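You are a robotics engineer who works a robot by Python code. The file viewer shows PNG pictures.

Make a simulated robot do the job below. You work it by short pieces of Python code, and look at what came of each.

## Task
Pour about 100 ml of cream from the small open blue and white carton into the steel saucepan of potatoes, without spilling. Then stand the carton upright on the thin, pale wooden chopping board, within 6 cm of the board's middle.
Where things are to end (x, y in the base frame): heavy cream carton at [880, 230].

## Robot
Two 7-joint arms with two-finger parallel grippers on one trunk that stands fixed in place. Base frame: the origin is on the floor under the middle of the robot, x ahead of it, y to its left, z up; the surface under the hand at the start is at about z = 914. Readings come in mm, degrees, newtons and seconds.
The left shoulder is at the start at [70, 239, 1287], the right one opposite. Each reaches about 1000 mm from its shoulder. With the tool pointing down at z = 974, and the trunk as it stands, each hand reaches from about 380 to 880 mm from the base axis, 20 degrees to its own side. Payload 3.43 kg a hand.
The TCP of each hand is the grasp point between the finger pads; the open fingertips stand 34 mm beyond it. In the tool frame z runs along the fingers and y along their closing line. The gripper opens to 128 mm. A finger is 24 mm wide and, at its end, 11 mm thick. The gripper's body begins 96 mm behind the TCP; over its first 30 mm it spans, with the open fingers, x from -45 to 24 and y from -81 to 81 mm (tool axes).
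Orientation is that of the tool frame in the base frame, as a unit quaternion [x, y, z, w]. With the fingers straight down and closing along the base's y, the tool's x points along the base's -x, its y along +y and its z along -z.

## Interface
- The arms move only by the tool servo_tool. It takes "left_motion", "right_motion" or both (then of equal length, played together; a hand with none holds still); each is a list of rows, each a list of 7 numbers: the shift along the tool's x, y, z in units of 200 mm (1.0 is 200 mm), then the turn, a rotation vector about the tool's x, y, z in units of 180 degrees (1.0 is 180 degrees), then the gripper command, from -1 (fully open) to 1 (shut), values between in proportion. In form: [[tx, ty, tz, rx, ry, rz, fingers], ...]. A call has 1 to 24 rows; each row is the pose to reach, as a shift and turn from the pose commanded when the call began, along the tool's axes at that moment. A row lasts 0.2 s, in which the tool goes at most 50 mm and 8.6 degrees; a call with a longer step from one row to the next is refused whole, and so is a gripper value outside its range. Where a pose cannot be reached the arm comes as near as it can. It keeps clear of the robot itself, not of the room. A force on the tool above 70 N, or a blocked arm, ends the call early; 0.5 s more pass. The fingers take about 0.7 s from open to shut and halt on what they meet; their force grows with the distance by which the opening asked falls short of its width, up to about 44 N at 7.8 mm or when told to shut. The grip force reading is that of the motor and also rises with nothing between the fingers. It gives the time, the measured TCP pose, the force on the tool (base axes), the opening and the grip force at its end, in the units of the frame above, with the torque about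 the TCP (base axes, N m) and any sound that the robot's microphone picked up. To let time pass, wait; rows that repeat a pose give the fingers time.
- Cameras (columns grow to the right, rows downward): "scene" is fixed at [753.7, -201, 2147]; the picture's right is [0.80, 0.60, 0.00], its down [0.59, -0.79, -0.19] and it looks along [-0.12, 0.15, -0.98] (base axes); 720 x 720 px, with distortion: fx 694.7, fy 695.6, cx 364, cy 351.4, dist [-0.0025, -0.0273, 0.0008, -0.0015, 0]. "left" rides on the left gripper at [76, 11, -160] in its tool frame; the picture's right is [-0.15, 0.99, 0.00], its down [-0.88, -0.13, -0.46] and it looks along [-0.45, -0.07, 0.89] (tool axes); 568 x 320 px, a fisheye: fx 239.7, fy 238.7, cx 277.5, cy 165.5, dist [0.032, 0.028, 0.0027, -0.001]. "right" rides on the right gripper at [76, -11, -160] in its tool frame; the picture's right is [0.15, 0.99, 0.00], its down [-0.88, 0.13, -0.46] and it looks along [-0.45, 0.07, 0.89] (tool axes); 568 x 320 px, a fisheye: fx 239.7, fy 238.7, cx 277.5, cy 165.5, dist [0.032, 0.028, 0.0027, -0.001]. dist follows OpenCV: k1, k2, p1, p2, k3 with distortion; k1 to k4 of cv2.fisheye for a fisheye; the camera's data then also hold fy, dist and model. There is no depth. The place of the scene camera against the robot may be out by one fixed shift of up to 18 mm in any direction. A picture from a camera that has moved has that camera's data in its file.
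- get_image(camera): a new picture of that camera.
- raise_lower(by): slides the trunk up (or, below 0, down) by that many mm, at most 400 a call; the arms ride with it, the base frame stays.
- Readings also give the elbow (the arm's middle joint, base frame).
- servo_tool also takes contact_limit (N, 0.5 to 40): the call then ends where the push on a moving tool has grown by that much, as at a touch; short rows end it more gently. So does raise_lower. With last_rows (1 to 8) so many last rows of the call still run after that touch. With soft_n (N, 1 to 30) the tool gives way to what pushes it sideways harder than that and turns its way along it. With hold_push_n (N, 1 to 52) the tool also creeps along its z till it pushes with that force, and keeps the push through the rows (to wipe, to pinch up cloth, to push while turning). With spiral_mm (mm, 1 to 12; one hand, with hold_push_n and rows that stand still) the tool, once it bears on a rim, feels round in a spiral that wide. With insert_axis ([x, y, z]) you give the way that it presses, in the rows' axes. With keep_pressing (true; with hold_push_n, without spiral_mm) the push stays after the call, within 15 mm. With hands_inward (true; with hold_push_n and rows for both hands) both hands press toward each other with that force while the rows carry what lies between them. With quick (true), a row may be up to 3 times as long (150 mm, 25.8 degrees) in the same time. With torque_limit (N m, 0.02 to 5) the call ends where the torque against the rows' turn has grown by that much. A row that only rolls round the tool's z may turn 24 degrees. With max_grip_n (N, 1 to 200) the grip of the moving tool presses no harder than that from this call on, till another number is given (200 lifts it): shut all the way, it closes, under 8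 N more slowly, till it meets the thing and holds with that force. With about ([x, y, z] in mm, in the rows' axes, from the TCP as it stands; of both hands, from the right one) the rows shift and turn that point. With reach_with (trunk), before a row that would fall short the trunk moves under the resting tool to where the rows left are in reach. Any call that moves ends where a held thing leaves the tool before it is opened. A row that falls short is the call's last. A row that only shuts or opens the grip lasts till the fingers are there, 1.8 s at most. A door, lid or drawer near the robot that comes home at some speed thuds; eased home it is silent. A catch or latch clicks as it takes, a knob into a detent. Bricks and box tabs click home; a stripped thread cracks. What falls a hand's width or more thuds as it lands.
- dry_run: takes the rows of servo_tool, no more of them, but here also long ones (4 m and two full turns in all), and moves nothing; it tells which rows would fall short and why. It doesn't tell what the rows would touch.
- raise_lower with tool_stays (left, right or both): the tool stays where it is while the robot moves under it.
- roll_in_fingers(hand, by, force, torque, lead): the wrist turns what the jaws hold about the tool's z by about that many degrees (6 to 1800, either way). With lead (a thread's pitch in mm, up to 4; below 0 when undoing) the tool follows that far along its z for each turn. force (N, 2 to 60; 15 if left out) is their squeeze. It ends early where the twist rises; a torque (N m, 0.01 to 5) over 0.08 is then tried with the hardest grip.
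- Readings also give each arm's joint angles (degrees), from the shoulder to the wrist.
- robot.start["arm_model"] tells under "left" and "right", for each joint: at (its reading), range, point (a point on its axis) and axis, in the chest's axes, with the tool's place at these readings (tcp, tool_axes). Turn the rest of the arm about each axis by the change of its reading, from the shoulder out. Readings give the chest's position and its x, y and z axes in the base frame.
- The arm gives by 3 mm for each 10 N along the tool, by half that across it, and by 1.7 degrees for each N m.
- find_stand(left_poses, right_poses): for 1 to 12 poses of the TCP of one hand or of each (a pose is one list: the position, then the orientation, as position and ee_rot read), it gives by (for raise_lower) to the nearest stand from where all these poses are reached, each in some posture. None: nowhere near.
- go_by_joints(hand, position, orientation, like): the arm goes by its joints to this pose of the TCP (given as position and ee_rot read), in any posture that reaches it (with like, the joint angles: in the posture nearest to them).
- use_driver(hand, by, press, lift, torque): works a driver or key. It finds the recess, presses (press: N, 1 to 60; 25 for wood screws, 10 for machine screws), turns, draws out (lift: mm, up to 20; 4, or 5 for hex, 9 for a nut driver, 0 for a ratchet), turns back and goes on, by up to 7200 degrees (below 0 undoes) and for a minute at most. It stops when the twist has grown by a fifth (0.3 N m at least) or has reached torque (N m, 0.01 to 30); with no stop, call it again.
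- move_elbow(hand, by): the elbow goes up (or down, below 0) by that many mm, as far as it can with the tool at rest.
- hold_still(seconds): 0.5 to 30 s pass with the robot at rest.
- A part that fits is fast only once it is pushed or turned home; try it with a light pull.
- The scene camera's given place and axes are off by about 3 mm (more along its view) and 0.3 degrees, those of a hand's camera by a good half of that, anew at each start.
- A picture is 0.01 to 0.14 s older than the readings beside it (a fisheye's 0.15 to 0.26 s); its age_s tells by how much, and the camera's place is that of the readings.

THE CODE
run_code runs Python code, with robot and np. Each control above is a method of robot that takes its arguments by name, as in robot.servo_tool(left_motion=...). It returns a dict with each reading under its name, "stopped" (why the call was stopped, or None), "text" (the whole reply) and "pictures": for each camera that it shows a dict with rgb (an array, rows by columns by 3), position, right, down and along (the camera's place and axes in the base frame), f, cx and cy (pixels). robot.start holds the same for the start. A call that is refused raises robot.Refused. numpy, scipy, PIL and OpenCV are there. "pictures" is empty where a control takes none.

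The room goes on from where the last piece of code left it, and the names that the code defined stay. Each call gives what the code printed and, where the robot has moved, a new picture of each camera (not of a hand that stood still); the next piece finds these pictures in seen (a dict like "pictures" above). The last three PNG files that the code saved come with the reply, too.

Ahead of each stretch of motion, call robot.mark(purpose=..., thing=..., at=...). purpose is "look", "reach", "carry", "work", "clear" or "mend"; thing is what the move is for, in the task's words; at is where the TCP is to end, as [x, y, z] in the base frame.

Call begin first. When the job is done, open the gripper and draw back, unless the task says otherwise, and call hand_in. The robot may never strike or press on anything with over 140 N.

Request:
begin()

```text
The code runs in /workdir/runs/start0.
time_s: 0.0
left_position: [553.6, 234.8, 1393.4]
left_ee_rot: [0.0, 1.0, 0.0, 0.0]
left_force: [0.0, -0.7, -0.4]
left_torque: [0.0, 0.01, 0.01]
left_opening: 128.1
left_grasp_force: 0.0
left_joint angles: [121.2, 38.0, -82.6, 90.1, 116.7, -115.2, 59.7]
left_elbow: [374.7, 478.1, 1475.9]
right_position: [517.5, -286.9, 1373.4]
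right_ee_rot: [0.001, 1.0, 0.001, -0.001]
right_force: [0.3, 0.4, 0.1]
right_torque: [0.02, -0.01, 0.03]
right_opening: 128.1
right_grasp_force: 0.1
right_joint angles: [121.2, 46.9, -82.4, 98.9, -62.0, 115.2, -120.0]
right_elbow: [339.2, -531.0, 1453.4]
trunk travel left (down, up): [-767.0, 173.0]
chest position: [5.1, -0.2, 1286.3]
chest axes: [[1.0, -0.0002, -0.0039], [0.0002, 1.0, 0.0002], [0.0039, -0.0002, 1.0]]
at 0 s; pictures: scene, right, left
```

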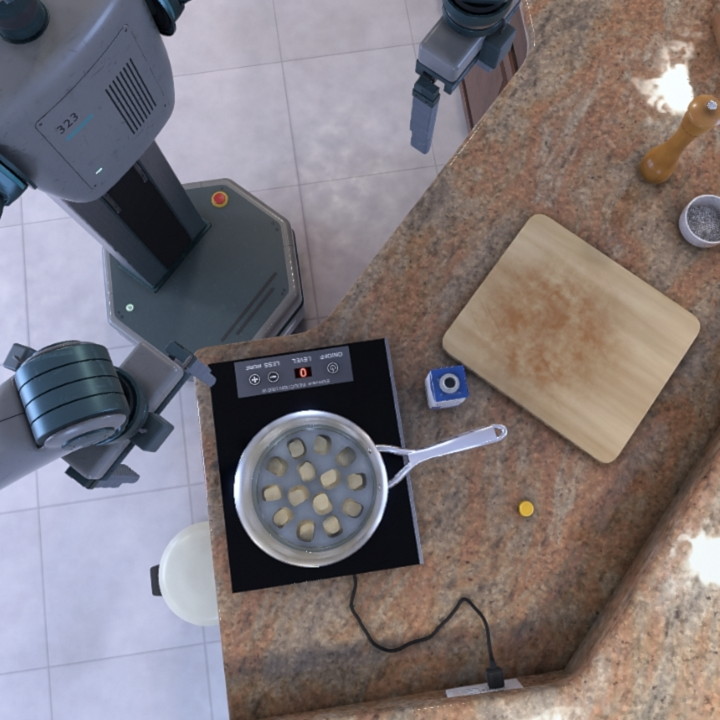

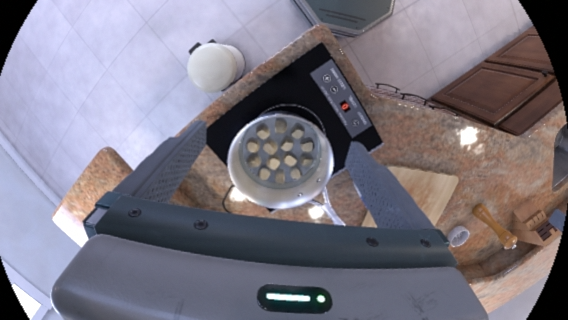

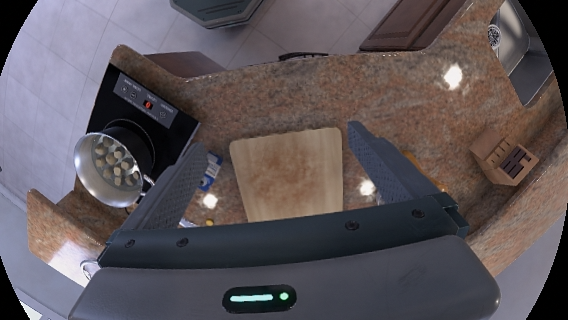

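```python
from PIL import Image
import cv2
print(robot.start.keys())
P=robot.start['pictures']
for k,v in P.items():
    print(k,{a:(b if a!='rgb' else b.shape) for a,b in v.items()})
def crop(pic,box,s,name):
    im=Image.fromarray(pic['rgb']).crop(box)
    im=im.resize((im.width*s,im.height*s),Image.BICUBIC); im.save(name)
crop(P['scene'],(400,340,500,440),9,'c1.png')
crop(P['left'],(170,130,250,220),10,'c2.png')
crop(P['scene'],(200,320,560,600),3,'c3.png')
print(robot.start['arm_model'])
```

```text
dict_keys(['stopped', 'text', 'time_s', 'left_position', 'left_ee_rot', 'left_force', 'left_torque', 'left_opening', 'left_grasp_force', 'left_joint angles', 'left_elbow', 'right_position', 'right_ee_rot', 'right_force', 'right_torque', 'right_opening', 'right_grasp_force', 'right_joint angles', 'right_elbow', 'trunk travel left (down, up)', 'chest position', 'chest axes', 'pictures', 'arm_model'])
scene {'position': array([ 753.7, -201. , 2147. ]), 'right': array([0.8011, 0.5985, 0.    ]), 'down': array([ 0.5874, -0.7861, -0.1923]), 'along': array([-0.1151,  0.1541, -0.9813]), 'f': 694.7, 'cx': 364.0, 'cy': 351.4, 'fy': 695.6, 'dist': array([-0.0025, -0.0273,  0.0008, -0.0015,  0.    ]), 'model': 'radial', 'age_s': 0.041, 'rgb': (720, 720, 3)}
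right {'position': array([ 443.2, -298.1, 1532.2]), 'right': array([-0.1461,  0.9893,  0.0032]), 'down': array([0.881 , 0.1286, 0.4552]), 'along': array([ 0.4498,  0.0693, -0.8904]), 'f': 239.7, 'cx': 277.5, 'cy': 165.5, 'fy': 238.7, 'dist': array([ 0.032 ,  0.028 ,  0.0027, -0.001 ]), 'model': 'fisheye', 'age_s': 0.173, 'rgb': (320, 568, 3)}
left {'position': array([ 480.1,  245.8, 1552.9]), 'right': array([1.479e-01, 9.890e-01, 3.000e-04]), 'down': array([ 0.8801, -0.1318,  0.456 ]), 'along': array([ 0.451 , -0.0673, -0.89  ]), 'f': 239.7, 'cx': 277.5, 'cy': 165.5, 'fy': 238.7, 'dist': array([ 0.032 ,  0.028 ,  0.0027, -0.001 ]), 'model': 'fisheye', 'age_s': 0.23, 'rgb': (320, 568, 3)}
{'left': {'at': [121.17, 38.05, -82.56, 90.07, 116.65, -115.17, 59.71], 'range': [[-66.0, 170.0], [-23.0, 147.0], [-147.0, 147.0], [2.0, 144.0], [-164.0, 164.0], [-115.0, 115.0], [-172.0, 172.0]], 'point': [[64.9, 163.6, 0.6], [64.9, 239.8, 0.6], [151.3, 319.0, 53.3], [367.8, 478.3, 190.2], [438.6, 414.3, 249.8], [542.3, 235.4, 347.9], [542.7, 235.4, 292.9]], 'axis': [[0.0, -1.0, 0.0002], [-0.5209, 0.0002, 0.8536], [-0.6722, -0.6164, -0.41], [0.5846, -0.1022, -0.8048], [-0.4534, 0.7815, -0.4286], [-0.8635, -0.5043, -0.0058], [-0.0069, 0.0002, 1.0]], 'slides': [False, False, False, False, False, False, False], 'tcp': [544.0, 235.3, 111.9], 'tool_axes': [[-1.0, 0.0001, -0.0069], [0.0001, 1.0, -0.0002], [0.0069, -0.0002, -1.0]]}, 'right': {'at': [121.22, 46.86, -82.37, 98.95, -61.98, 115.18, -119.96], 'range': [[-66.0, 170.0], [-23.0, 147.0], [-147.0, 147.0], [2.0, 144.0], [-164.0, 164.0], [-115.0, 115.0], [-172.0, 172.0]], 'point': [[64.9, -163.0, 0.7], [64.9, -239.1, 0.7], [139.9, -332.9, 46.5], [332.7, -529.6, 169.6], [402.8, -465.3, 229.8], [505.9, -286.1, 328.0], [506.2, -286.0, 273.0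]], 'axis': [[0.0, -1.0, 0.0002], [0.5217, -0.0002, -0.8531], [0.5833, -0.7296, 0.3569], [-0.5998, -0.0906, 0.795], [0.4503, 0.7831, 0.4289], [-0.8657, 0.5006, -0.0051], [0.0063, 0.0007, -1.0]], 'slides': [False, False, False, False, False, False, False], 'tcp': [507.4, -285.9, 92.0], 'tool_axes': [[-1.0, 0.0014, -0.0063], [0.0014, 1.0, 0.0007], [0.0063, 0.0007, -1.0]]}}
at 0 s; pictures: c1.png, c2.png, c3.png
```

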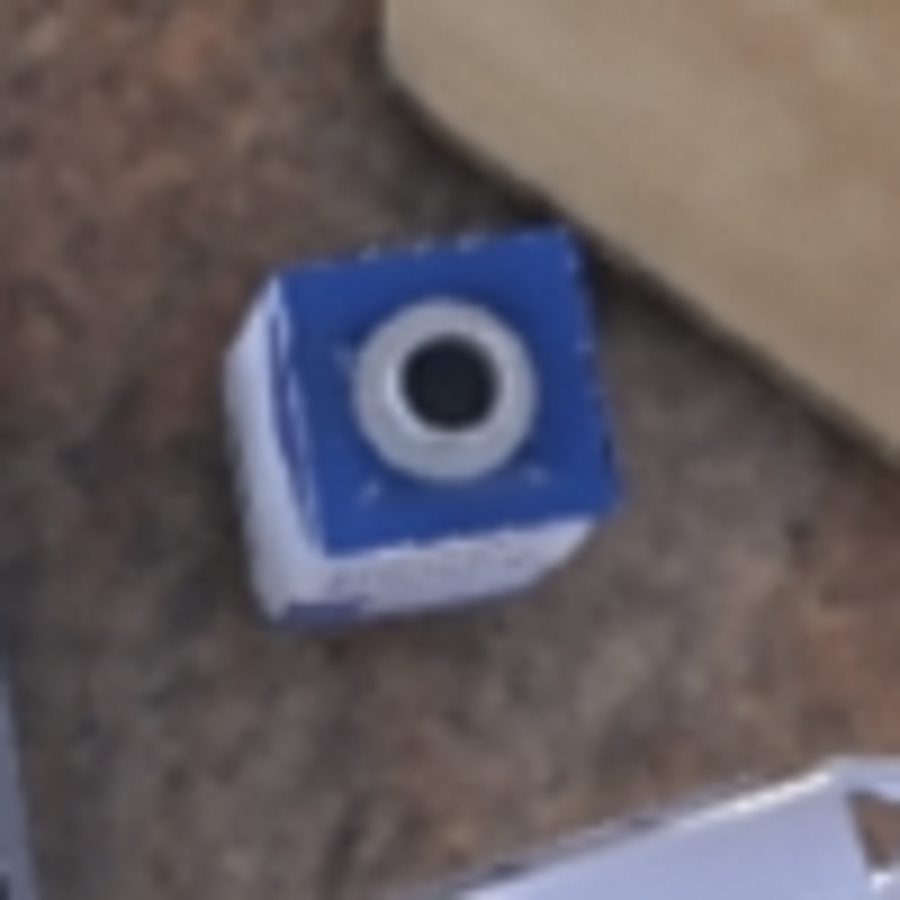

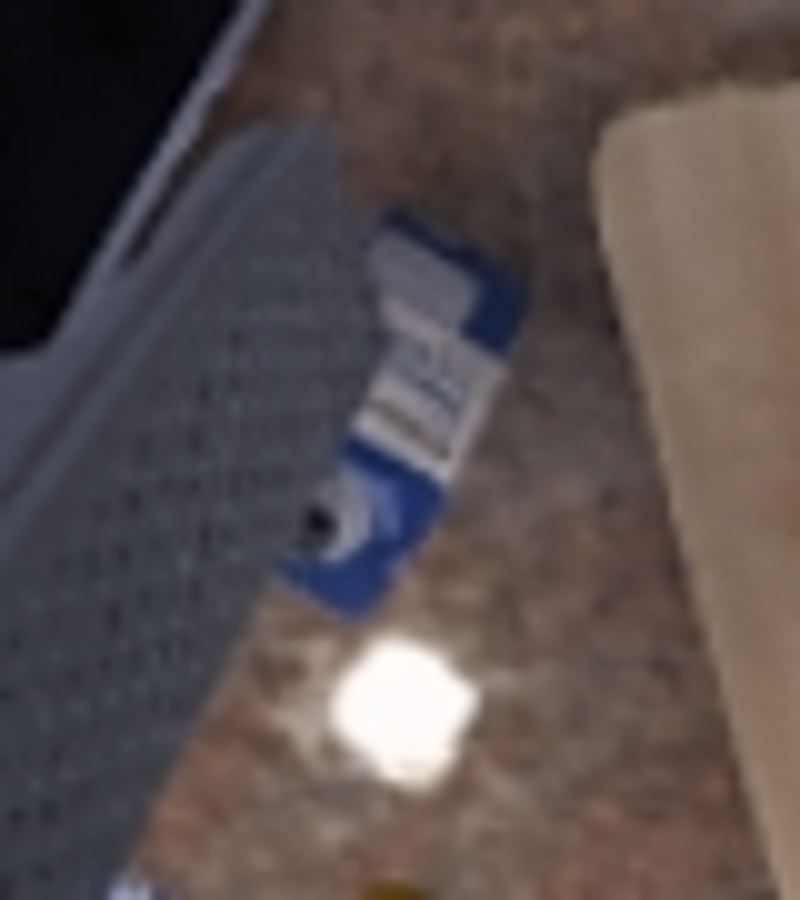

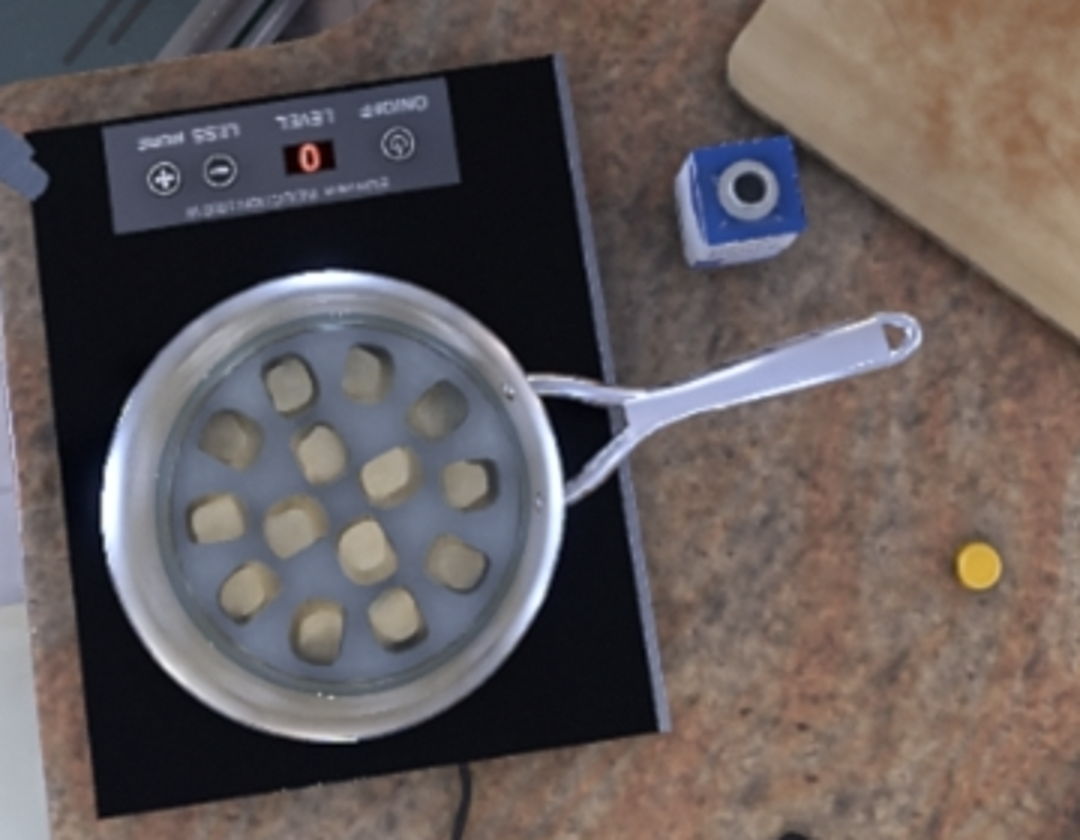

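```python
from scipy.spatial.transform import Rotation as Rot
from scipy.optimize import least_squares
def Kof(p): return np.array([[p['f'],0,p['cx']],[0,p['fy'],p['cy']],[0,0,1.]])
def Rof(p): return np.stack([p['right'],p['down'],p['along']],1)
def ray(p,uv):
    pts=np.array(uv,float).reshape(-1,1,2)
    if p['model']=='fisheye': n=cv2.fisheye.undistortPoints(pts,Kof(p),np.array(p['dist'],float))
    else: n=cv2.undistortPoints(pts,Kof(p),np.array(p['dist'],float))
    d=Rof(p)@np.array([n[0,0,0],n[0,0,1],1]); return d/np.linalg.norm(d)
def proj(p,X):
    X=np.array(X,float).reshape(-1,3); c=(X-p['position'])@Rof(p)
    if p['model']=='fisheye':
        r=np.hypot(c[:,0],c[:,1]); th=np.arctan2(r,c[:,2]); k=p['dist']
        td=th*(1+k[0]*th**2+k[1]*th**4+k[2]*th**6+k[3]*th**8)
        return np.stack([p['f']*td*c[:,0]/r+p['cx'],p['fy']*td*c[:,1]/r+p['cy']],1)
    u,_=cv2.projectPoints(c,np.zeros(3),np.zeros(3),Kof(p),np.array(p['dist'],float)); return u[:,0]
def onz(p,uv,z):
    d=ray(p,uv); return p['position']+d*(z-p['position'][2])/d[2]
def tri(obs):
    A=np.zeros((3,3));b=np.zeros(3)
    for p,uv in obs:
        d=ray(p,uv);M=np.eye(3)-np.outer(d,d);A+=M;b+=M@p['position']
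    X=np.linalg.solve(A,b)
    return X,[np.linalg.norm(np.cross(X-p['position'],ray(p,uv))) for p,uv in obs]
np.set_printoptions(precision=2,suppress=True)
S,L,Rr=P['scene'],P['left'],P['right']
def cs(x,y,box,s): return (box[0]+x/s-0.5,box[1]+y/s-0.5)
print('spout',tri([(S,cs(450,383,(400,340),9)),(L,cs(318,527,(170,130),10))]))
print('top corner',tri([(S,cs(567,228,(400,340),9)),(L,cs(446,490,(170,130),10))]))
print('top corner2',tri([(S,cs(620,510,(400,340),9)),(L,cs(360,618,(170,130),10))]))
print('bottom',onz(L,cs(528,285,(170,130),10),914),onz(L,cs(395,205,(170,130),10),914))
print('bottomS',onz(S,cs(225,358,(400,340),9),914),onz(S,cs(272,622,(400,340),9),914),onz(S,cs(530,588,(400,340),9),914))
for uv in [(537,208),(705,322),(608,468),(438,345)]: print(onz(S,uv,924))
crop(Rr,(210,30,400,240),5,'c1.png')
crop(L,(60,50,360,240),4,'c2.png')
```

```text
spout (array([ 760.34,   10.78, 1045.22]), [np.float64(4.998506968381722), np.float64(4.998506968382)])
top corner (array([ 759.58,   46.27, 1038.47]), [np.float64(6.93149458232666), np.float64(6.931494582326667)])
top corner2 (array([ 796.44,   10.54, 1035.7 ]), [np.float64(7.280099856568147), np.float64(7.280099856567922)])
bottom [754.32  37.74 914.  ] [722.31   3.82 914.  ]
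bottomS [726.57  16.84 914.  ] [764.87 -20.35 914.  ] [801.9   15.72 914.  ]
[706.3  404.12 924.  ]
[1074.04  405.69  924.  ]
[1074.1    80.04  924.  ]
[709.83  80.09 924.  ]
at 0 s; pictures: c1.png, c2.png
```

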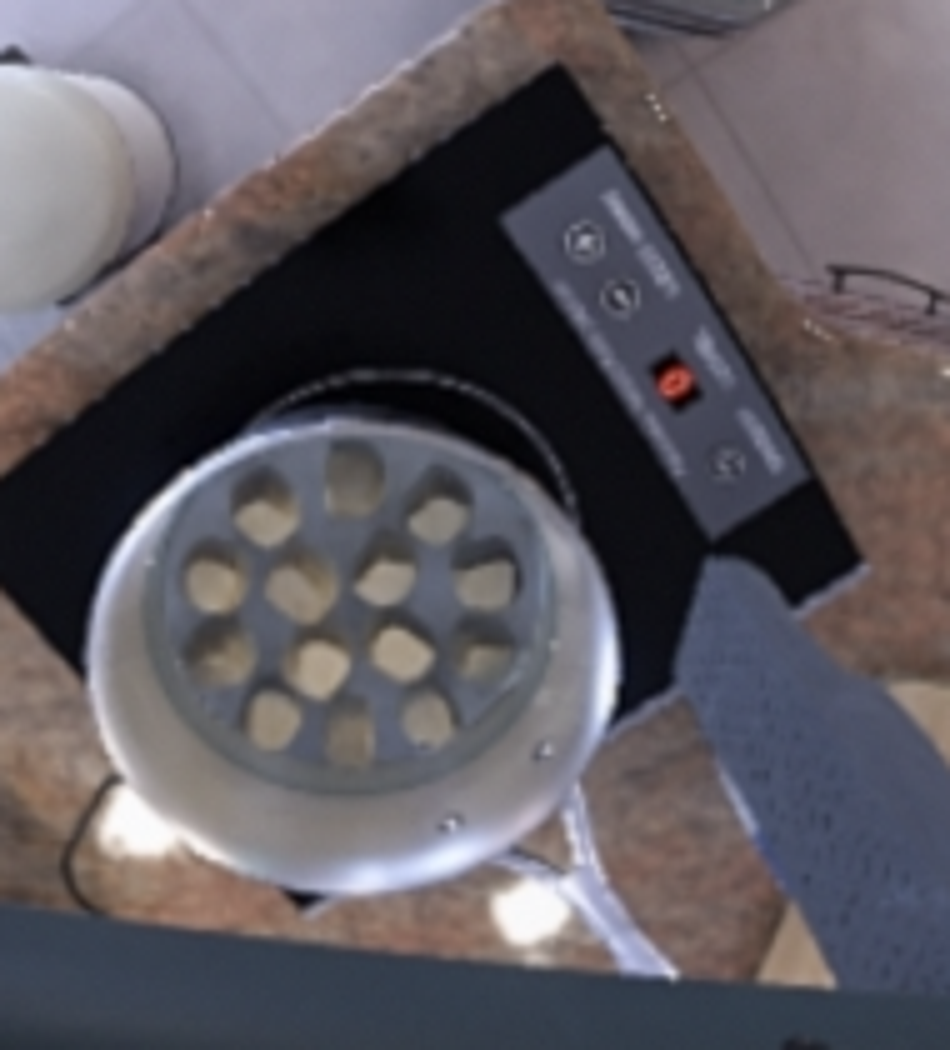

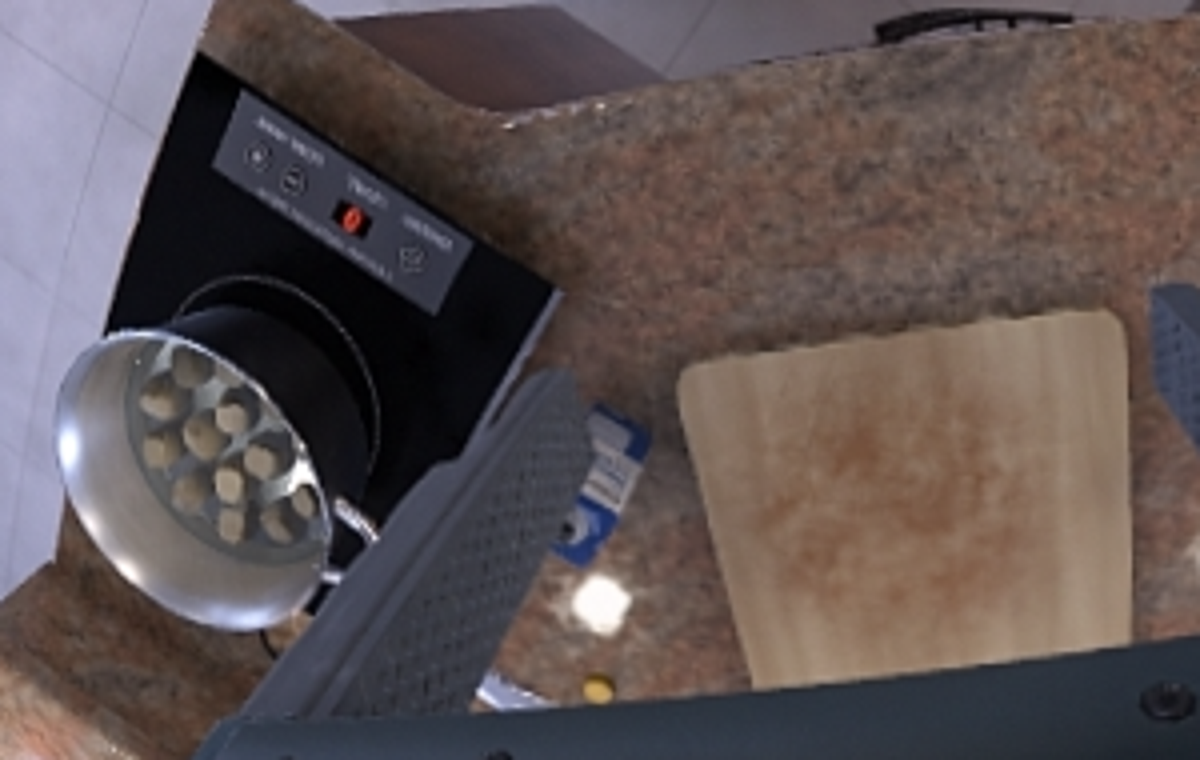

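```python
fs=lambda x,y: cs(x,y,(200,320),3); fr=lambda x,y: cs(x,y,(210,30),5); fl=lambda x,y: cs(x,y,(60,50),4)
F=[dict(S=fs(309,158),R=fr(675,381),L=fl(352,218)),dict(S=fs(163,178),R=fr(583,240),L=fl(258,157)),dict(S=fs(219,170),R=fr(619,296),L=fl(293,180)),
dict(S=fs(397,143),R=fr(728,463),L=fl(411,259)),dict(S=fs(554,55),R=fr(862,563),L=fl(555,289)),dict(S=fs(102,127),R=fr(610,143),L=fl(242,89)),
dict(S=fs(114,234),R=fr(498,217),L=fl(211,166)),dict(S=fs(460,181),R=fr(714,541),L=fl(436,315)),dict(S=fs(445,77),R=fr(809,477),L=fl(473,238)),
dict(S=fs(979,566),L=fl(599,690)),dict(S=fs(510,392),R=fr(543,751)),dict(S=fs(540,502),R=fr(451,823)),
dict(S=cs(450,383,(400,340),9),L=cs(318,527,(170,130),10)),dict(S=cs(567,228,(400,340),9),L=cs(446,490,(170,130),10)),dict(S=cs(620,510,(400,340),9),L=cs(360,618,(170,130),10))]
def adj(p,d,r):
    q=dict(p);q['position']=p['position']+d;M=Rot.from_rotvec(np.radians(r)).as_matrix()
    for k in('right','down','along'): q[k]=M@p[k]
    return q
def cams(x): return dict(S=adj(S,x[:3],x[3:6]),L=adj(L,x[6:9],x[9:12]),R=adj(Rr,x[12:15],x[15:18]))
def res(x):
    C=cams(x);o=[]
    for f in F:
        X,_=tri([(C[k],v) for k,v in f.items()])
        for k,v in f.items(): o+=list((proj(C[k],X)[0]-v)/0.4)
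    return np.r_[o,x[:3]/10,x[3:6]/0.25,x[6:9]/1.5,x[9:12]/0.15,x[12:15]/1.5,x[15:18]/0.15]
sol=least_squares(res,np.zeros(18),diff_step=1e-3,x_scale=1);print(sol.x,sol.cost)
C=cams(sol.x);SX=sol.x[:6].copy()
for f in F: print(tri([(C[k],v) for k,v in f.items()])[0])
S2=C['S']
for uv in [(537,208),(705,322),(608,468),(438,345)]: print(onz(S2,uv,924))
rimS=[fs(*p) for p in [(330,268),(101,505),(565,505),(335,742),(168,338),(497,672),(170,675),(495,335)]]
rimR=[fr(*p) for p in [(86,665),(622,670),(355,895),(355,415),(160,810),(540,820),(160,500),(545,500)]]
rimL=[fl(*p) for p in [(55,440),(140,328),(240,631),(332,540),(120,575),(250,400)]]
def rres(x):
    o=[]
    for k,pts in (('S',rimS),('R',rimR[:4]),('L',rimL[:4])):
        for uv in pts: o.append(np.linalg.norm(onz(C[k],uv,x[2])[:2]-x[:2])-x[3])
    return o
s=least_squares(rres,[700,-250,1080,110]);print('rim',s.x,np.array(s.fun))
print('handle end',[onz(S2,fs(920,330),z) for z in (1080,1110,1140)])
print('bottomS',onz(S2,cs(225,358,(400,340),9),914),onz(S2,cs(272,622,(400,340),9),914),onz(S2,cs(530,588,(400,340),9),914))
for uv in [(275,272),(567,228),(620,510),(328,556)]: print(onz(S2,cs(*uv,(400,340),9),1036))
print('edge',[onz(S2,uv,914) for uv in [(197,350),(315,328),(470,135),(530,50),(230,715),(570,670),(715,430)]])
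```

```text
[-5.01 -4.14 -3.59 -0.2   0.23 -0.16  0.02  0.17  0.05  0.04 -0.06  0.01
  0.09 -0.07  0.03  0.02 -0.02  0.05] 13.20710088037103
[ 542.79 -115.69  965.06]
[ 483.7  -174.97  965.7 ]
[ 506.45 -152.33  965.83]
[578.7  -78.93 968.04]
[620.04  15.5  963.23]
[ 436.45 -172.04  965.67]
[ 480.3  -216.69  964.96]
[620.95 -74.49 966.2 ]
[576.85 -31.65 964.69]
[986.8  -71.8  923.62]
[ 716.69 -156.98 1038.8 ]
[ 762.99 -193.34 1040.16]
[ 756.63    6.66 1043.18]
[ 755.88   42.19 1036.37]
[ 792.62    6.43 1033.83]
[698.38 393.27 924.  ]
[1064.11  393.11  924.  ]
[1063.55   69.54  924.  ]
[700.96  70.92 924.  ]
rim [ 677.42 -255.4  1067.68  117.8 ] [-0.14 -0.62  0.14  0.03  0.61  0.85 -0.81 -0.79  0.07  0.44 -0.47  0.9
 -0.   -0.24  0.44 -0.4 ]
handle end [array([ 866.85,   -9.51, 1080.  ]), array([ 863.51,  -15.03, 1110.  ]), array([ 860.18,  -20.55, 1140.  ])]
bottomS [717.41   7.86 914.  ] [755.49 -29.32 914.  ] [792.48   6.48 914.  ]
[ 718.64    4.74 1036.  ]
[ 756.15   42.52 1036.  ]
[ 793.      6.43 1036.  ]
[ 755.97  -31.27 1036.  ]
edge [array([ 356.48, -193.23,  914.  ]), array([502.94, -34.13, 914.  ]), array([511.59, 445.43, 914.  ]), array([502.56, 666.35, 914.  ]), array([ 785.84, -633.52,  914.  ]), array([1195.35, -243.44,  914.  ]), array([1182.89,  240.47,  914.  ])]
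at 0 s; pictures: none, as the robot has not moved
```

```python
from scipy.spatial.transform import Slerp
def ori(yaw,pitch,roll=0):
    y,p=np.radians([yaw,pitch])
    z=np.array([np.cos(p)*np.cos(y),np.cos(p)*np.sin(y),-np.sin(p)])
    x=np.array([np.sin(p)*np.cos(y),np.sin(p)*np.sin(y),np.cos(p)])
    return Rot.from_matrix(np.stack([x,np.cross(z,x),z],1))*Rot.from_euler('z',roll,degrees=True)
cur_p=np.array(robot.start['left_position']);cur_R=Rot.from_quat(robot.start['left_ee_rot'])
def rows_of(poses,p0=None,R0=None):
    p0=cur_p if p0 is None else p0;R0=cur_R if R0 is None else R0
    return [list(map(float,np.r_[R0.inv().apply(np.array(p)-p0)/200,(R0.inv()*R).as_rotvec()/np.pi,g])) for p,R,g in poses]
AM=robot.start['arm_model']['left']
def fk(q,chest=np.array(robot.start['chest position']),ax=np.array(robot.start['chest axes'])):
    M=np.eye(3);t=np.zeros(3);pts=[]
    for i in range(7):
        a=np.array(AM['axis'][i]);p=np.array(AM['point'][i]);pts.append(M@p+t)
        Q=Rot.from_rotvec(a/np.linalg.norm(a)*np.radians(q[i]-AM['at'][i])).as_matrix()
        t=M@(p-Q@p)+t;M=M@Q
    A=ax.T
    return A@(M@np.array(AM['tcp'])+t)+chest,Rot.from_matrix(A@M@np.array(AM['tool_axes']).T),np.array(pts)@A.T+chest
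lo,hi=np.array(AM['range']).T
def ik(p,R,q0,w=0.02):
    q0=np.clip(q0,lo+.5,hi-.5)
    def f(q):
        a,b,_=fk(q);return np.r_[a-p,np.degrees((b*R.inv()).as_rotvec())*4,(q-q0)*w]
    s=least_squares(f,q0,bounds=(lo,hi));return s.x,np.linalg.norm(s.fun[:6])
q=np.array(robot.start['left_joint angles'])
Rg=ori(-45,25);G=np.array([756,6,980.]);PG=G-Rg.apply([0,0,130])
print(np.degrees((cur_R.inv()*Rg).as_rotvec()))
sl=Slerp([0,1],Rot.concatenate([cur_R,Rg]))
path=[(cur_p+(PG-cur_p)*t,sl(t),-1) for t in np.linspace(0,1,21)[1:]]
for p,R,g in path:
    q,e=ik(p,R,q);print(q.round(),round(e,1),fk(q)[2][3].round(),fk(q)[2][5].round())
print(robot.dry_run(left_motion=rows_of(path))['text'])
more=[(G,Rg,-1),(G+[0,0,170],Rg,-1),(np.array([715,-190,1150.]),ori(-35,25,50),-1),(np.array([715,-190,1130.]),ori(-35,25,115),-1)]
for p,R,g in more:
    q,e=ik(p,R,q);print(q.round(),round(e,1),fk(q)[2][3].round(),fk(q)[2][5].round())
```

```text
[  74.65   30.92 -117.18]
[ 119.   39.  -83.   90.  118. -111.   65.] 0.0 [ 378.  482. 1462.] [ 565.  243. 1611.]
[ 117.   40.  -84.   90.  119. -108.   70.] 0.0 [ 380.  489. 1449.] [ 575.  252. 1591.]
[ 115.   41.  -84.   91.  120. -103.   75.] 0.0 [ 381.  496. 1436.] [ 583.  261. 1570.]
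[113.  42. -84.  92. 121. -99.  80.] 0.0 [ 381.  504. 1422.] [ 589.  270. 1549.]
[111.  44. -84.  93. 121. -94.  85.] 0.0 [ 379.  512. 1408.] [ 594.  278. 1526.]
[109.  45. -85.  95. 121. -89.  90.] 0.0 [ 377.  520. 1394.] [ 597.  286. 1502.]
[107.  47. -85.  96. 121. -84.  95.] 0.0 [ 375.  528. 1380.] [ 598.  293. 1477.]
[104.  48. -85.  98. 120. -78. 100.] 0.0 [ 371.  536. 1366.] [ 598.  300. 1451.]
[102.  49. -86. 100. 120. -72. 105.] 0.0 [ 367.  543. 1352.] [ 596.  304. 1425.]
[100.  50. -87. 102. 118. -66. 110.] 0.0 [ 363.  549. 1339.] [ 593.  308. 1399.]
[ 97.  52. -87. 104. 116. -60. 116.] 0.0 [ 360.  555. 1326.] [ 588.  310. 1372.]
[ 95.  52. -88. 105. 114. -53. 122.] 0.0 [ 356.  559. 1314.] [ 582.  310. 1344.]
[ 93.  53. -90. 107. 111. -46. 129.] 0.0 [ 353.  562. 1303.] [ 576.  308. 1317.]
[ 92.  53. -92. 109. 106. -40. 137.] 0.0 [ 352.  564. 1293.] [ 568.  304. 1290.]
[ 90.  53. -94. 111.  99. -33. 147.] 0.0 [ 352.  564. 1284.] [ 561.  299. 1263.]
[ 87.  53. -95. 112.  89. -28. 161.] 0.0 [ 354.  562. 1271.] [ 553.  291. 1236.]
[ 68.  51. -73. 113.  74. -36. 172.] 0.0 [ 346.  554. 1188.] [ 544.  281. 1210.]
[ 45.  41. -43. 114.  63. -52. 172.] 0.0 [ 325.  504. 1063.] [ 536.  269. 1184.]
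[ 34.  31. -29. 114.  54. -60. 172.] 0.0 [304. 445. 991.] [ 529.  256. 1159.]
[ 28.  22. -21. 114.  47. -64. 172.] 0.0 [284. 387. 944.] [ 521.  240. 1135.]
every row is in reach
[ 34.  11. -27.  93.  42. -54. 165.] 0.0 [329. 305. 950.] [ 605.  157. 1080.]
[ 46.   6. -20. 101.  40. -76. 172.] 0.0 [ 397.  273. 1010.] [ 605.  157. 1250.]
[ 54.  -5. -48.  97.  14. -73. 158.] 0.0 [ 425.  181. 1052.] [ 540.  -67. 1250.]
[ 68.   6. -71.  96.  20. -64. 118.] 0.0 [ 473.  251. 1138.] [ 540.  -67. 1230.]
at 0 s; pictures: scene
```

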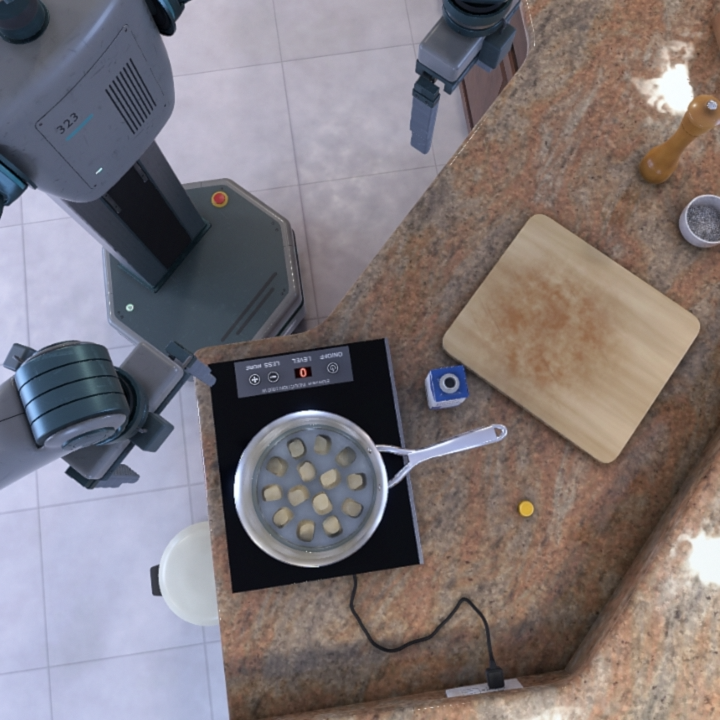

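```python
def ik_el(p,R,ez,q0):
    def f(q):
        a,b,pts=fk(q);return np.r_[a-p,np.degrees((b*R.inv()).as_rotvec())*4,pts[3,2]-ez]
    s=least_squares(f,q0);return s.x,np.linalg.norm(s.fun)
for name,(p,R) in dict(pre=(PG,Rg),g=(G,Rg),lift=(G+[0,0,200],Rg),pour0=(np.array([715,-190,1170.]),ori(-45,25,30)),pour=(np.array([715,-190,1130.]),ori(-45,25,110)),place=(np.array([880,230,990.]),ori(-20,25))).items():
    print(name);q=np.array([40,20,-30,100,50,-55,165.])
    for ez in (1000,1080,1160,1240,1320,1400,1470):
        q,e=ik_el(p,R,ez,q);print('  ',ez,q.round(),round(e,1),fk(q)[2][3].round())
```

```text
pre
   1000 [ 35.  34. -37. 114.  47. -52. 185.] 0.0 [ 302.  460. 1000.]
   1080 [ 48.  43. -58. 114.  42. -40. 203.] 0.0 [ 329.  513. 1080.]
   1160 [ 65.  48. -82. 114.  31. -30. 225.] 0.0 [ 356.  534. 1160.]
   1240 [  83.   47. -106.  114.   10.  -25.  256.] 0.0 [ 383.  530. 1240.]
   1320 [  99.   41. -129.  114.  -18.  -26.  294.] 0.0 [ 410.  500. 1320.]
   1400 [ 111.   29. -150.  114.  -38.  -35.  328.] 0.0 [ 437.  432. 1400.]
   1470 [ 119.    0. -180.  114.  -47.  -61.  364.] 1.7 [ 459.  240. 1469.]
g
   1000 [ 42.  22. -46.  93.  44. -43. 181.] 0.0 [ 360.  376. 1000.]
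   1080 [ 56.  30. -70.  93.  39. -30. 205.] 0.0 [ 398.  425. 1080.]
   1160 [ 71.  32. -93.  93.  22. -22. 237.] 0.0 [ 431.  436. 1160.]
   1240 [  85.   28. -116.   93.   -9.  -20.  283.] 0.0 [ 459.  417. 1240.]
   1320 [  98.   19. -139.   93.  -36.  -27.  327.] 0.0 [ 481.  360. 1320.]
   1400 [ 110.   -8. -177.   93.  -42.  -52.  372.] 3.8 [ 480.  176. 1398.]
   1470 [ 115.   -9. -176.   98.  -41.  -46.  372.] 49.0 [ 466.  170. 1438.]
lift
   1000 [ 45.  -6.  -6. 102.  32. -86. 161.] 9.4 [ 392.  190. 1006.]
   1080 [  51.  -34.   26.  101.    8. -100.  129.] 0.0 [ 372.   15. 1080.]
   1160 [  63.  -45.   50.  101.   -7. -100.  110.] 0.0 [ 364.  -47. 1160.]
   1240 [ 79. -51.  75. 101. -19. -97.  95.] 0.0 [ 361.  -73. 1240.]
   1320 [ 98. -51. 103. 101. -29. -91.  82.] 0.0 [ 362.  -74. 1320.]
   1400 [115. -46. 128. 101. -38. -82.  69.] 0.0 [ 366.  -50. 1400.]
   1470 [126. -36. 149. 101. -45. -72.  57.] 0.0 [ 375.   -2. 1470.]
pour0
   1000 [ 42. -21. -22.  97.  14. -77. 140.] 14.2 [ 356.   78. 1010.]
   1080 [ 58.   0. -49.  95.  29. -67. 172.] 0.0 [ 446.  215. 1080.]
   1160 [ 71.   8. -67.  95.  34. -57. 190.] 0.0 [ 479.  270. 1160.]
   1240 [ 83.  11. -84.  95.  35. -48. 206.] 0.0 [ 494.  291. 1240.]
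   1320 [  95.   11. -100.   95.   33.  -40.  224.] 0.0 [ 496.  289. 1320.]
   1400 [ 107.    7. -116.   95.   25.  -33.  247.] 0.0 [ 484.  263. 1400.]
   1470 [ 118.   -0. -132.   95.    9.  -27.  278.] 0.0 [ 458.  212. 1470.]
pour
   1000 [ 41. -17. -25.  95.  16. -74.  63.] 0.0 [ 358.  100. 1000.]
   1080 [ 59.   4. -56.  95.  28. -60.  98.] 0.0 [ 447.  241. 1080.]
   1160 [ 72.  10. -74.  95.  31. -52. 116.] 0.0 [ 478.  281. 1160.]
   1240 [ 84.  11. -90.  95.  30. -44. 133.] 0.0 [ 494.  292. 1240.]
   1320 [  96.   10. -107.   95.   25.  -37.  154.] 0.0 [ 496.  280. 1320.]
   1400 [ 108.    4. -123.   95.   14.  -32.  181.] 0.0 [ 484.  242. 1400.]
   1470 [ 119.   -6. -141.   95.   -5.  -30.  219.] 0.0 [ 453.  172. 1470.]
place
   1000 [ 41.  20. -21.  77.  36. -45. 174.] 0.0 [ 361.  373. 1000.]
   1080 [ 53.  34. -54.  77.  37. -32. 203.] 0.0 [ 378.  457. 1080.]
   1160 [ 68.  39. -83.  77.  27. -23. 234.] 0.0 [ 401.  482. 1160.]
   1240 [  85.   37. -113.   77.    1.  -18.  280.] 0.0 [ 428.  473. 1240.]
   1320 [  99.   27. -145.   77.  -29.  -24.  334.] 0.0 [ 460.  418. 1320.]
   1400 [ 108.    5. -182.   80.  -37.  -39.  378.] 19.6 [ 486.  280. 1387.]
   1470 [ 113.    4. -182.   85.  -35.  -35.  377.] 65.5 [ 475.  274. 1426.]
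at 0 s; pictures: none, as the robot has not moved
```

```python
def O(yaw,pitch,roll=0): return ori(yaw,pitch,180+roll)
def show(r): print({k:r[k] for k in r if k in('stopped','time_s','chest position') or k.startswith('left_')})
def run(poses,**kw):
    global cur_p,cur_R,last
    r=robot.servo_tool(left_motion=rows_of(poses),**kw);last=r
    if r['stopped'] is None: cur_p,cur_R=np.array(poses[-1][0],float),poses[-1][1]
    else: cur_p,cur_R=np.array(r['left_position']),Rot.from_quat(r['left_ee_rot'])
    return r
sm=lambda t:t*t*(3-2*t)
Rg=O(-45,30);G=np.array([756,6,976.]);PG=G-Rg.apply([0,0,110])
sl=Slerp([0,1],Rot.concatenate([cur_R,Rg]))
ctrl=PG-Rg.apply([0,0,90])+[0,0,40]
path=[]
for t in np.linspace(0,1,17)[1:]:
    s=sm(t);path.append(((1-s)**2*cur_p+2*s*(1-s)*ctrl+s*s*PG,sl(s),-1+0.55*s))
print(max(np.linalg.norm(a[0]-b[0]) for a,b in zip(path,path[1:])))
d=robot.dry_run(left_motion=rows_of(path+[(G,Rg,0),(G+[0,0,190],Rg,0),(np.array([735,-230,1165.]),O(-45,30,50),0),(np.array([735,-230,1130.]),O(-45,30,115),0),(np.array([735,-230,1165.]),O(-45,30,0),0),(np.array([880,230,988.]),O(-20,30,0),0)]))
print(d['text'])
if 'every row' in d['text']:
    robot.mark(purpose='reach',thing='cream carton',at=G.tolist())
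    r=run(path);show(r);print(PG,Rg.as_quat())
```

```text
42.850508763202065
every row is in reach
{'stopped': None, 'time_s': 4.4, 'left_position': [688.5, 72.8, 1030.5], 'left_ee_rot': [0.329, 0.802, -0.191, 0.46], 'left_force': [-0.1, -0.6, -0.5], 'left_torque': [0.03, 0.01, -0.02], 'left_opening': 93.8, 'left_grasp_force': 0.1, 'left_joint angles': [77.2, 44.3, -94.2, 111.9, 33.1, -31.2, 51.7], 'left_elbow': [393.0, 518.5, 1209.3], 'chest position': [5.2, -0.2, 1286.0]}
[ 688.64   73.36 1031.  ] [-0.33 -0.8   0.19 -0.46]
at 4 s; pictures: scene, left
```

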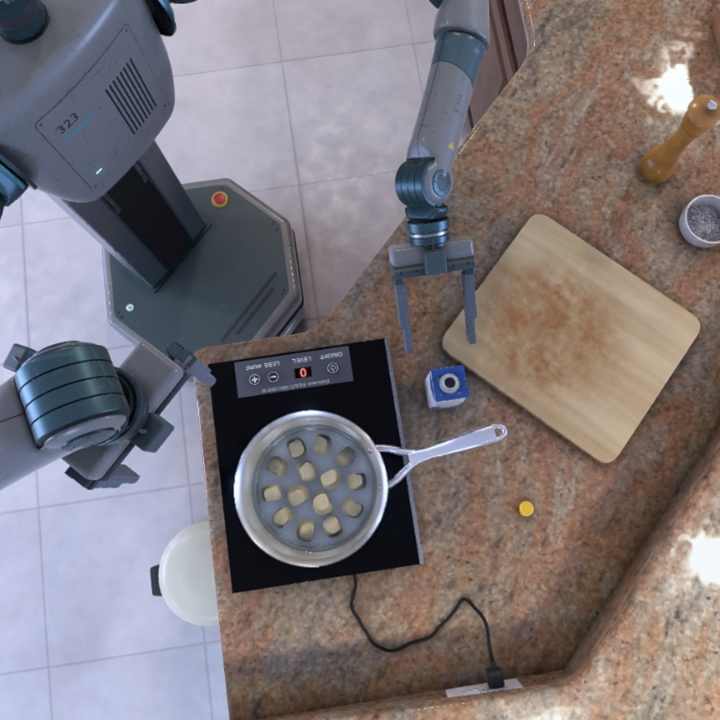

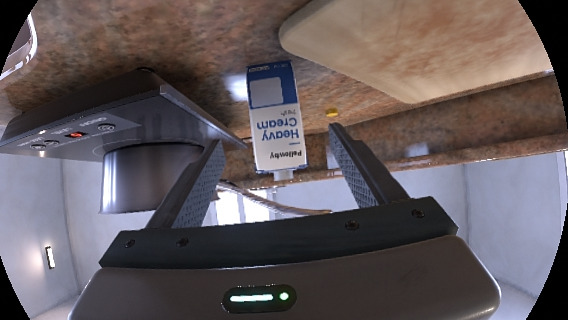

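```python
L1=seen['left']
ims=[robot.get_image(camera='left')['pictures']['left']['rgb'].astype(float) for _ in range(3)]+[L1['rgb'].astype(float)]
L1=dict(L1);L1['rgb']=np.mean(ims,0).astype(np.uint8)
crop(L1,(225,50,335,195),7,'c1.png')
Image.open('c1.png').rotate(180).save('c2.png')
e1=np.array([1,1,0])/2**.5;e2=np.array([1,-1,0])/2**.5
for z in (914,1036):
    print((proj(L1,[np.array([756,6,z])-26*e2+s*26*e1 for s in(-1,1)])+.5-[225,50])*7)
print((proj(L1,[[756,6,1045],[756,6,1050]])+.5-[225,50])*7)
Z=[]
for i in range(3):
    r=robot.hold_still(seconds=1.0);Z.append(r['left_force']);print(r['time_s'],r['left_force'],r['left_torque'],r['right_force'])
print(r['text'])
```

```text
[[154.22 107.31]
 [475.34  59.6 ]]
[[237.17 859.84]
 [588.23 815.18]]
[[425.98 898.16]
 [429.83 928.73]]
5.4 [0.1, -0.2, 0.8] [-0.02, -0.02, 0.02] [0.9, -0.1, 0.7]
6.4 [-0.2, 0.5, 0.5] [0.02, -0.01, -0.01] [-0.3, -0.3, 0.4]
7.4 [-0.5, 0.5, 0.4] [-0.02, 0.01, 0.0] [0.3, 0.2, 0.9]
time_s: 7.4
left_position: [688.5, 72.9, 1030.6]
left_ee_rot: [0.329, 0.802, -0.191, 0.46]
left_force: [-0.5, 0.5, 0.4]
left_mean force: [0.07, -0.09, -0.45]
left_torque: [-0.02, 0.01, 0.0]
left_opening: 93.8
left_grasp_force: 0.2
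left_joint angles: [77.2, 44.3, -94.2, 111.9, 33.2, -31.2, 51.6]
left_elbow: [393.0, 518.5, 1209.3]
right_position: [517.6, -287.0, 1373.5]
right_ee_rot: [0.001, 1.0, 0.001, -0.001]
right_force: [0.3, 0.2, 0.9]
right_mean force: [0.13, 0.14, -0.13]
right_torque: [0.02, 0.0, -0.01]
right_opening: 128.1
right_grasp_force: 0.1
right_joint angles: [121.2, 46.9, -82.4, 98.9, -61.9, 115.3, -120.0]
right_elbow: [338.9, -532.8, 1454.3]
trunk travel left (down, up): [-767.0, 173.0]
chest position: [5.3, -0.2, 1286.0]
chest axes: [[1.0, 0.0, -0.004], [0.0, 1.0, 0.0002], [0.004, -0.0002, 1.0]]
at 7 s; pictures: scene, c1.png, c2.png
```

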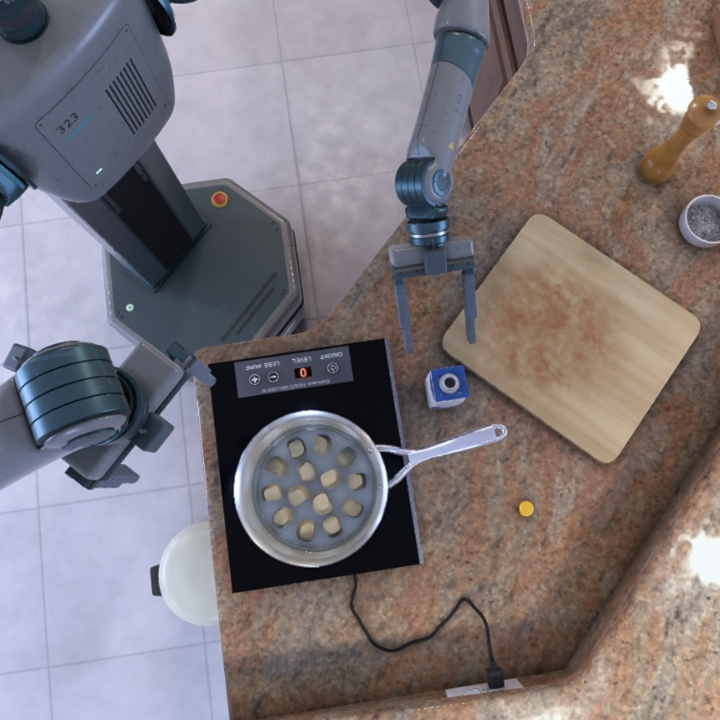

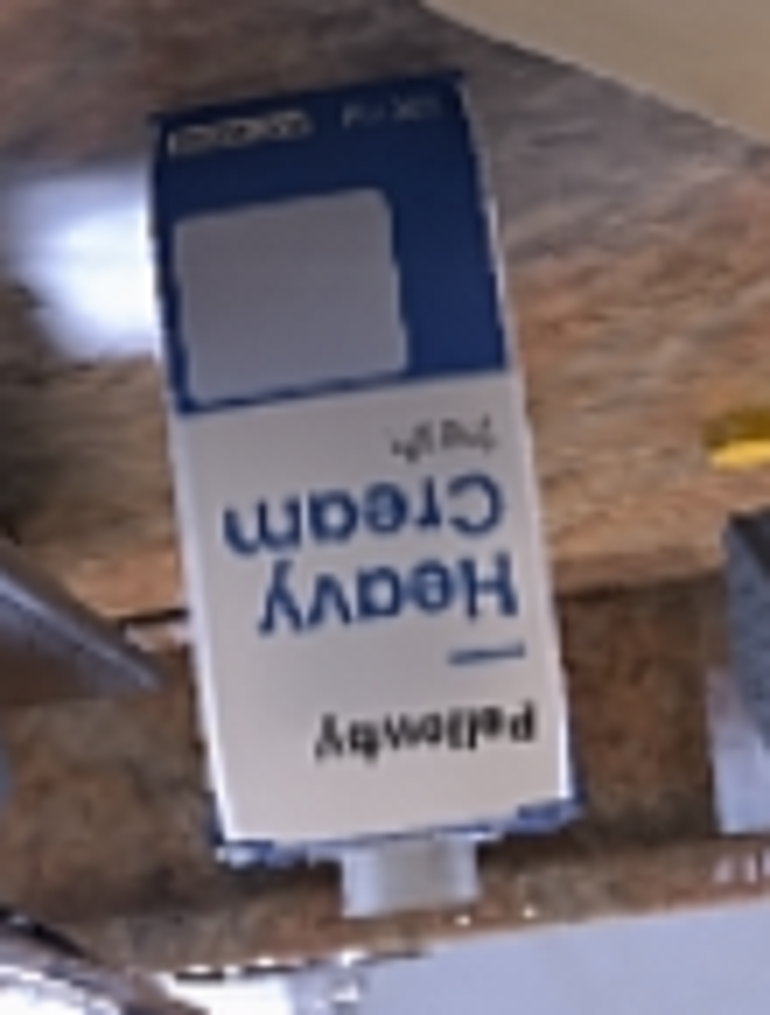

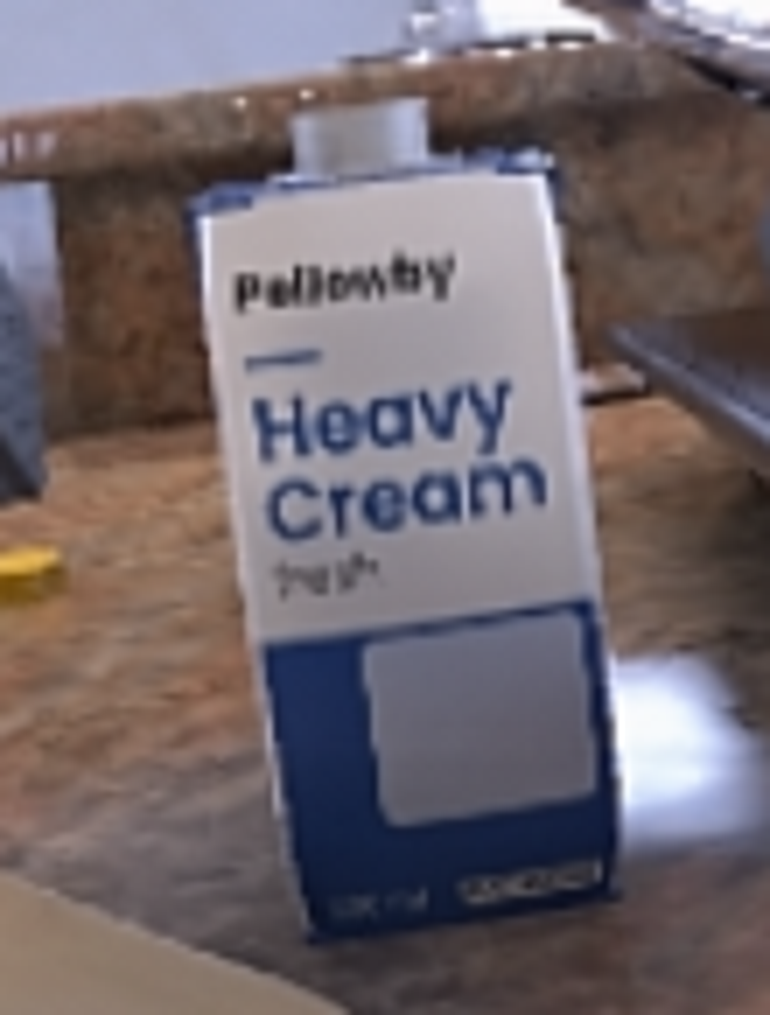

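```python
W={}
def weigh(name,n=3,s=10):
    a=np.array([robot.hold_still(seconds=s)['left_mean force'] for _ in range(n)]);W[name]=a
    print(name,a.tolist(),a.mean(0).round(3).tolist());return a.mean(0)
weigh('zero',4,10)
f1=lambda x,y:cs(x,y,(225,50),7);f0=lambda x,y:cs(x,y,(400,340),9)
def cpts(x):
    cx,cy,yaw,w,h,hs,z0=x[:7];a=np.radians(yaw);f=np.array([np.cos(a),np.sin(a),0]);l=np.array([-f[1],f[0],0]);c=np.array([cx,cy,z0]);u=np.array([0,0,1.])
    return lambda i,j,z:c+f*i*w/2+l*j*w/2+u*z
def cres(x):
    p=cpts(x);h,hs=x[4:6];Sx=adj(S2,np.r_[x[7:9],0],[0,0,0])
    ob=[(L1,p(-1,-1,0),f1(148,116)),(L1,p(-1,1,0),f1(464,69)),(L1,p(-1,-1,h),f1(214,850)),(L1,p(-1,1,h),f1(579,803)),(L1,p(0,0,hs),f1(412,911)),
    (Sx,p(-1,-1,h),f0(275,272)),(Sx,p(-1,1,h),f0(567,228)),(Sx,p(1,1,h),f0(620,510)),(Sx,p(1,-1,h),f0(328,556)),(Sx,p(0,0,hs),f0(450,383)),
    (C['L'],p(-1,1,0),cs(528,285,(170,130),10)),(C['L'],p(-1,-1,0),cs(395,205,(170,130),10)),(C['L'],p(0,0,hs),cs(318,527,(170,130),10)),(C['L'],p(-1,1,h),cs(446,490,(170,130),10)),(C['L'],p(1,1,h),cs(360,618,(170,130),10))]
    return np.r_[np.concatenate([proj(c,X)[0]-uv for c,X,uv in ob])/0.5,(x[6]-914)/1,x[7:9]/2]
s=least_squares(cres,[756,6,-45,53,120,134,914,0,0]);print(s.x,s.fun);CX=s.x
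print('neck dia',135/7/239.7*np.linalg.norm(L1['position']-[756,6,1045]))
print('handle end',tri([(S2,fs(921,330)),(L1,(332,211))]))
print('rim',proj(L1,[np.r_[np.array([677.4,-255.4])+118*np.array([np.cos(a),np.sin(a)]),1067.7] for a in np.radians([100,150,170])]))
```

```text
zero [[-0.05, 0.03, -0.09], [-0.01, -0.01, 0.02], [-0.03, 0.0, 0.0], [0.04, 0.01, 0.03]] [-0.012, 0.008, -0.01]
[755.32   4.44 -44.43  52.38 119.05 131.41 915.08  -0.5   -1.24] [-1.34  0.32  0.59 -0.52  2.55 -0.24 -1.04  0.3   1.6  -0.73  0.4  -0.13
 -0.84 -0.34 -0.71  0.54 -0.03  0.49  0.93 -0.41  1.75 -0.08 -1.3  -2.59
 -3.53 -0.13 -0.15 -1.27 -0.92  0.36  1.08 -0.25 -0.62]
neck dia 21.832147223171617
handle end (array([ 863.97,  -14.52, 1104.43]), [np.float64(0.966396303507665), np.float64(0.9663963035074854)])
rim [[165.97 207.98]
 [106.83 213.22]
 [ 98.12 212.95]]
at 47 s; pictures: scene
```

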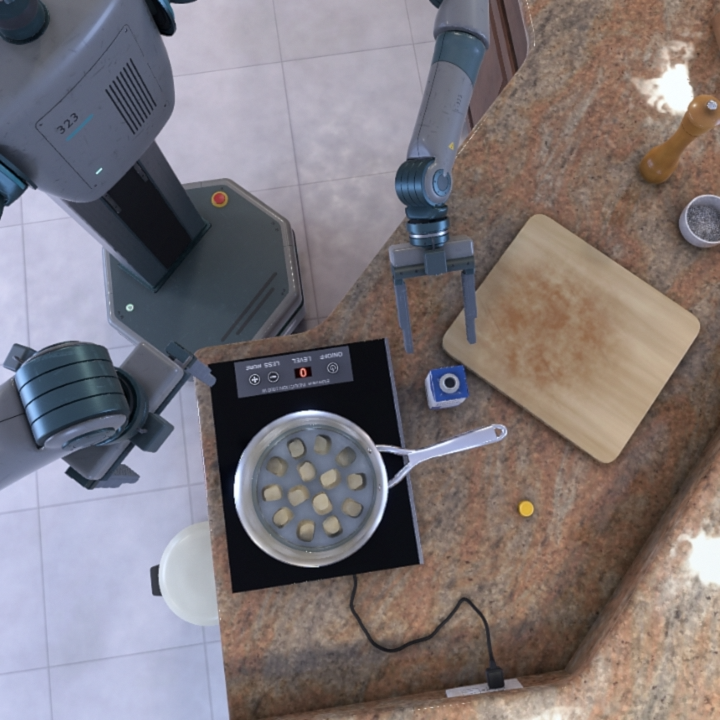

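```python
G=np.array([755.2,4.6,976.]);Rg=O(-44.5,30)
robot.mark(purpose='reach',thing='cream carton',at=G.tolist())
p0=cur_p.copy()
r=run([(p0+(G-p0)*sm(t),Rg,-0.45) for t in np.linspace(0,1,7)[1:]]);show(r)
if r['stopped'] is None and np.linalg.norm(r['left_force'])<3:
    r=run([(G,Rg,1)],max_grip_n=12);show(r)
```

```text
{'stopped': None, 'time_s': 49.1, 'left_position': [757.6, 4.0, 976.6], 'left_ee_rot': [0.329, 0.802, -0.191, 0.46], 'left_force': [0.1, 0.2, 0.4], 'left_torque': [0.01, 0.02, 0.01], 'left_opening': 93.8, 'left_grasp_force': 0.1, 'left_joint angles': [74.1, 30.9, -95.0, 93.4, 32.5, -25.8, 50.2], 'left_elbow': [438.7, 435.2, 1178.9], 'chest position': [6.2, -0.9, 1285.9]}
{'stopped': None, 'time_s': 52.1, 'left_position': [757.4, 3.8, 976.6], 'left_ee_rot': [0.326, 0.802, -0.189, 0.462], 'left_force': [-0.3, 0.4, 0.3], 'left_mean force': [0.06, 0.01, 0.18], 'left_torque': [0.14, 0.02, -0.03], 'left_opening': 55.2, 'left_grasp_force': 11.3, 'left_joint angles': [73.4, 30.9, -94.2, 93.7, 31.6, -26.5, 50.5], 'left_elbow': [438.3, 432.7, 1173.9], 'chest position': [6.1, -0.9, 1286.1]}
at 52 s; pictures: scene, left
```

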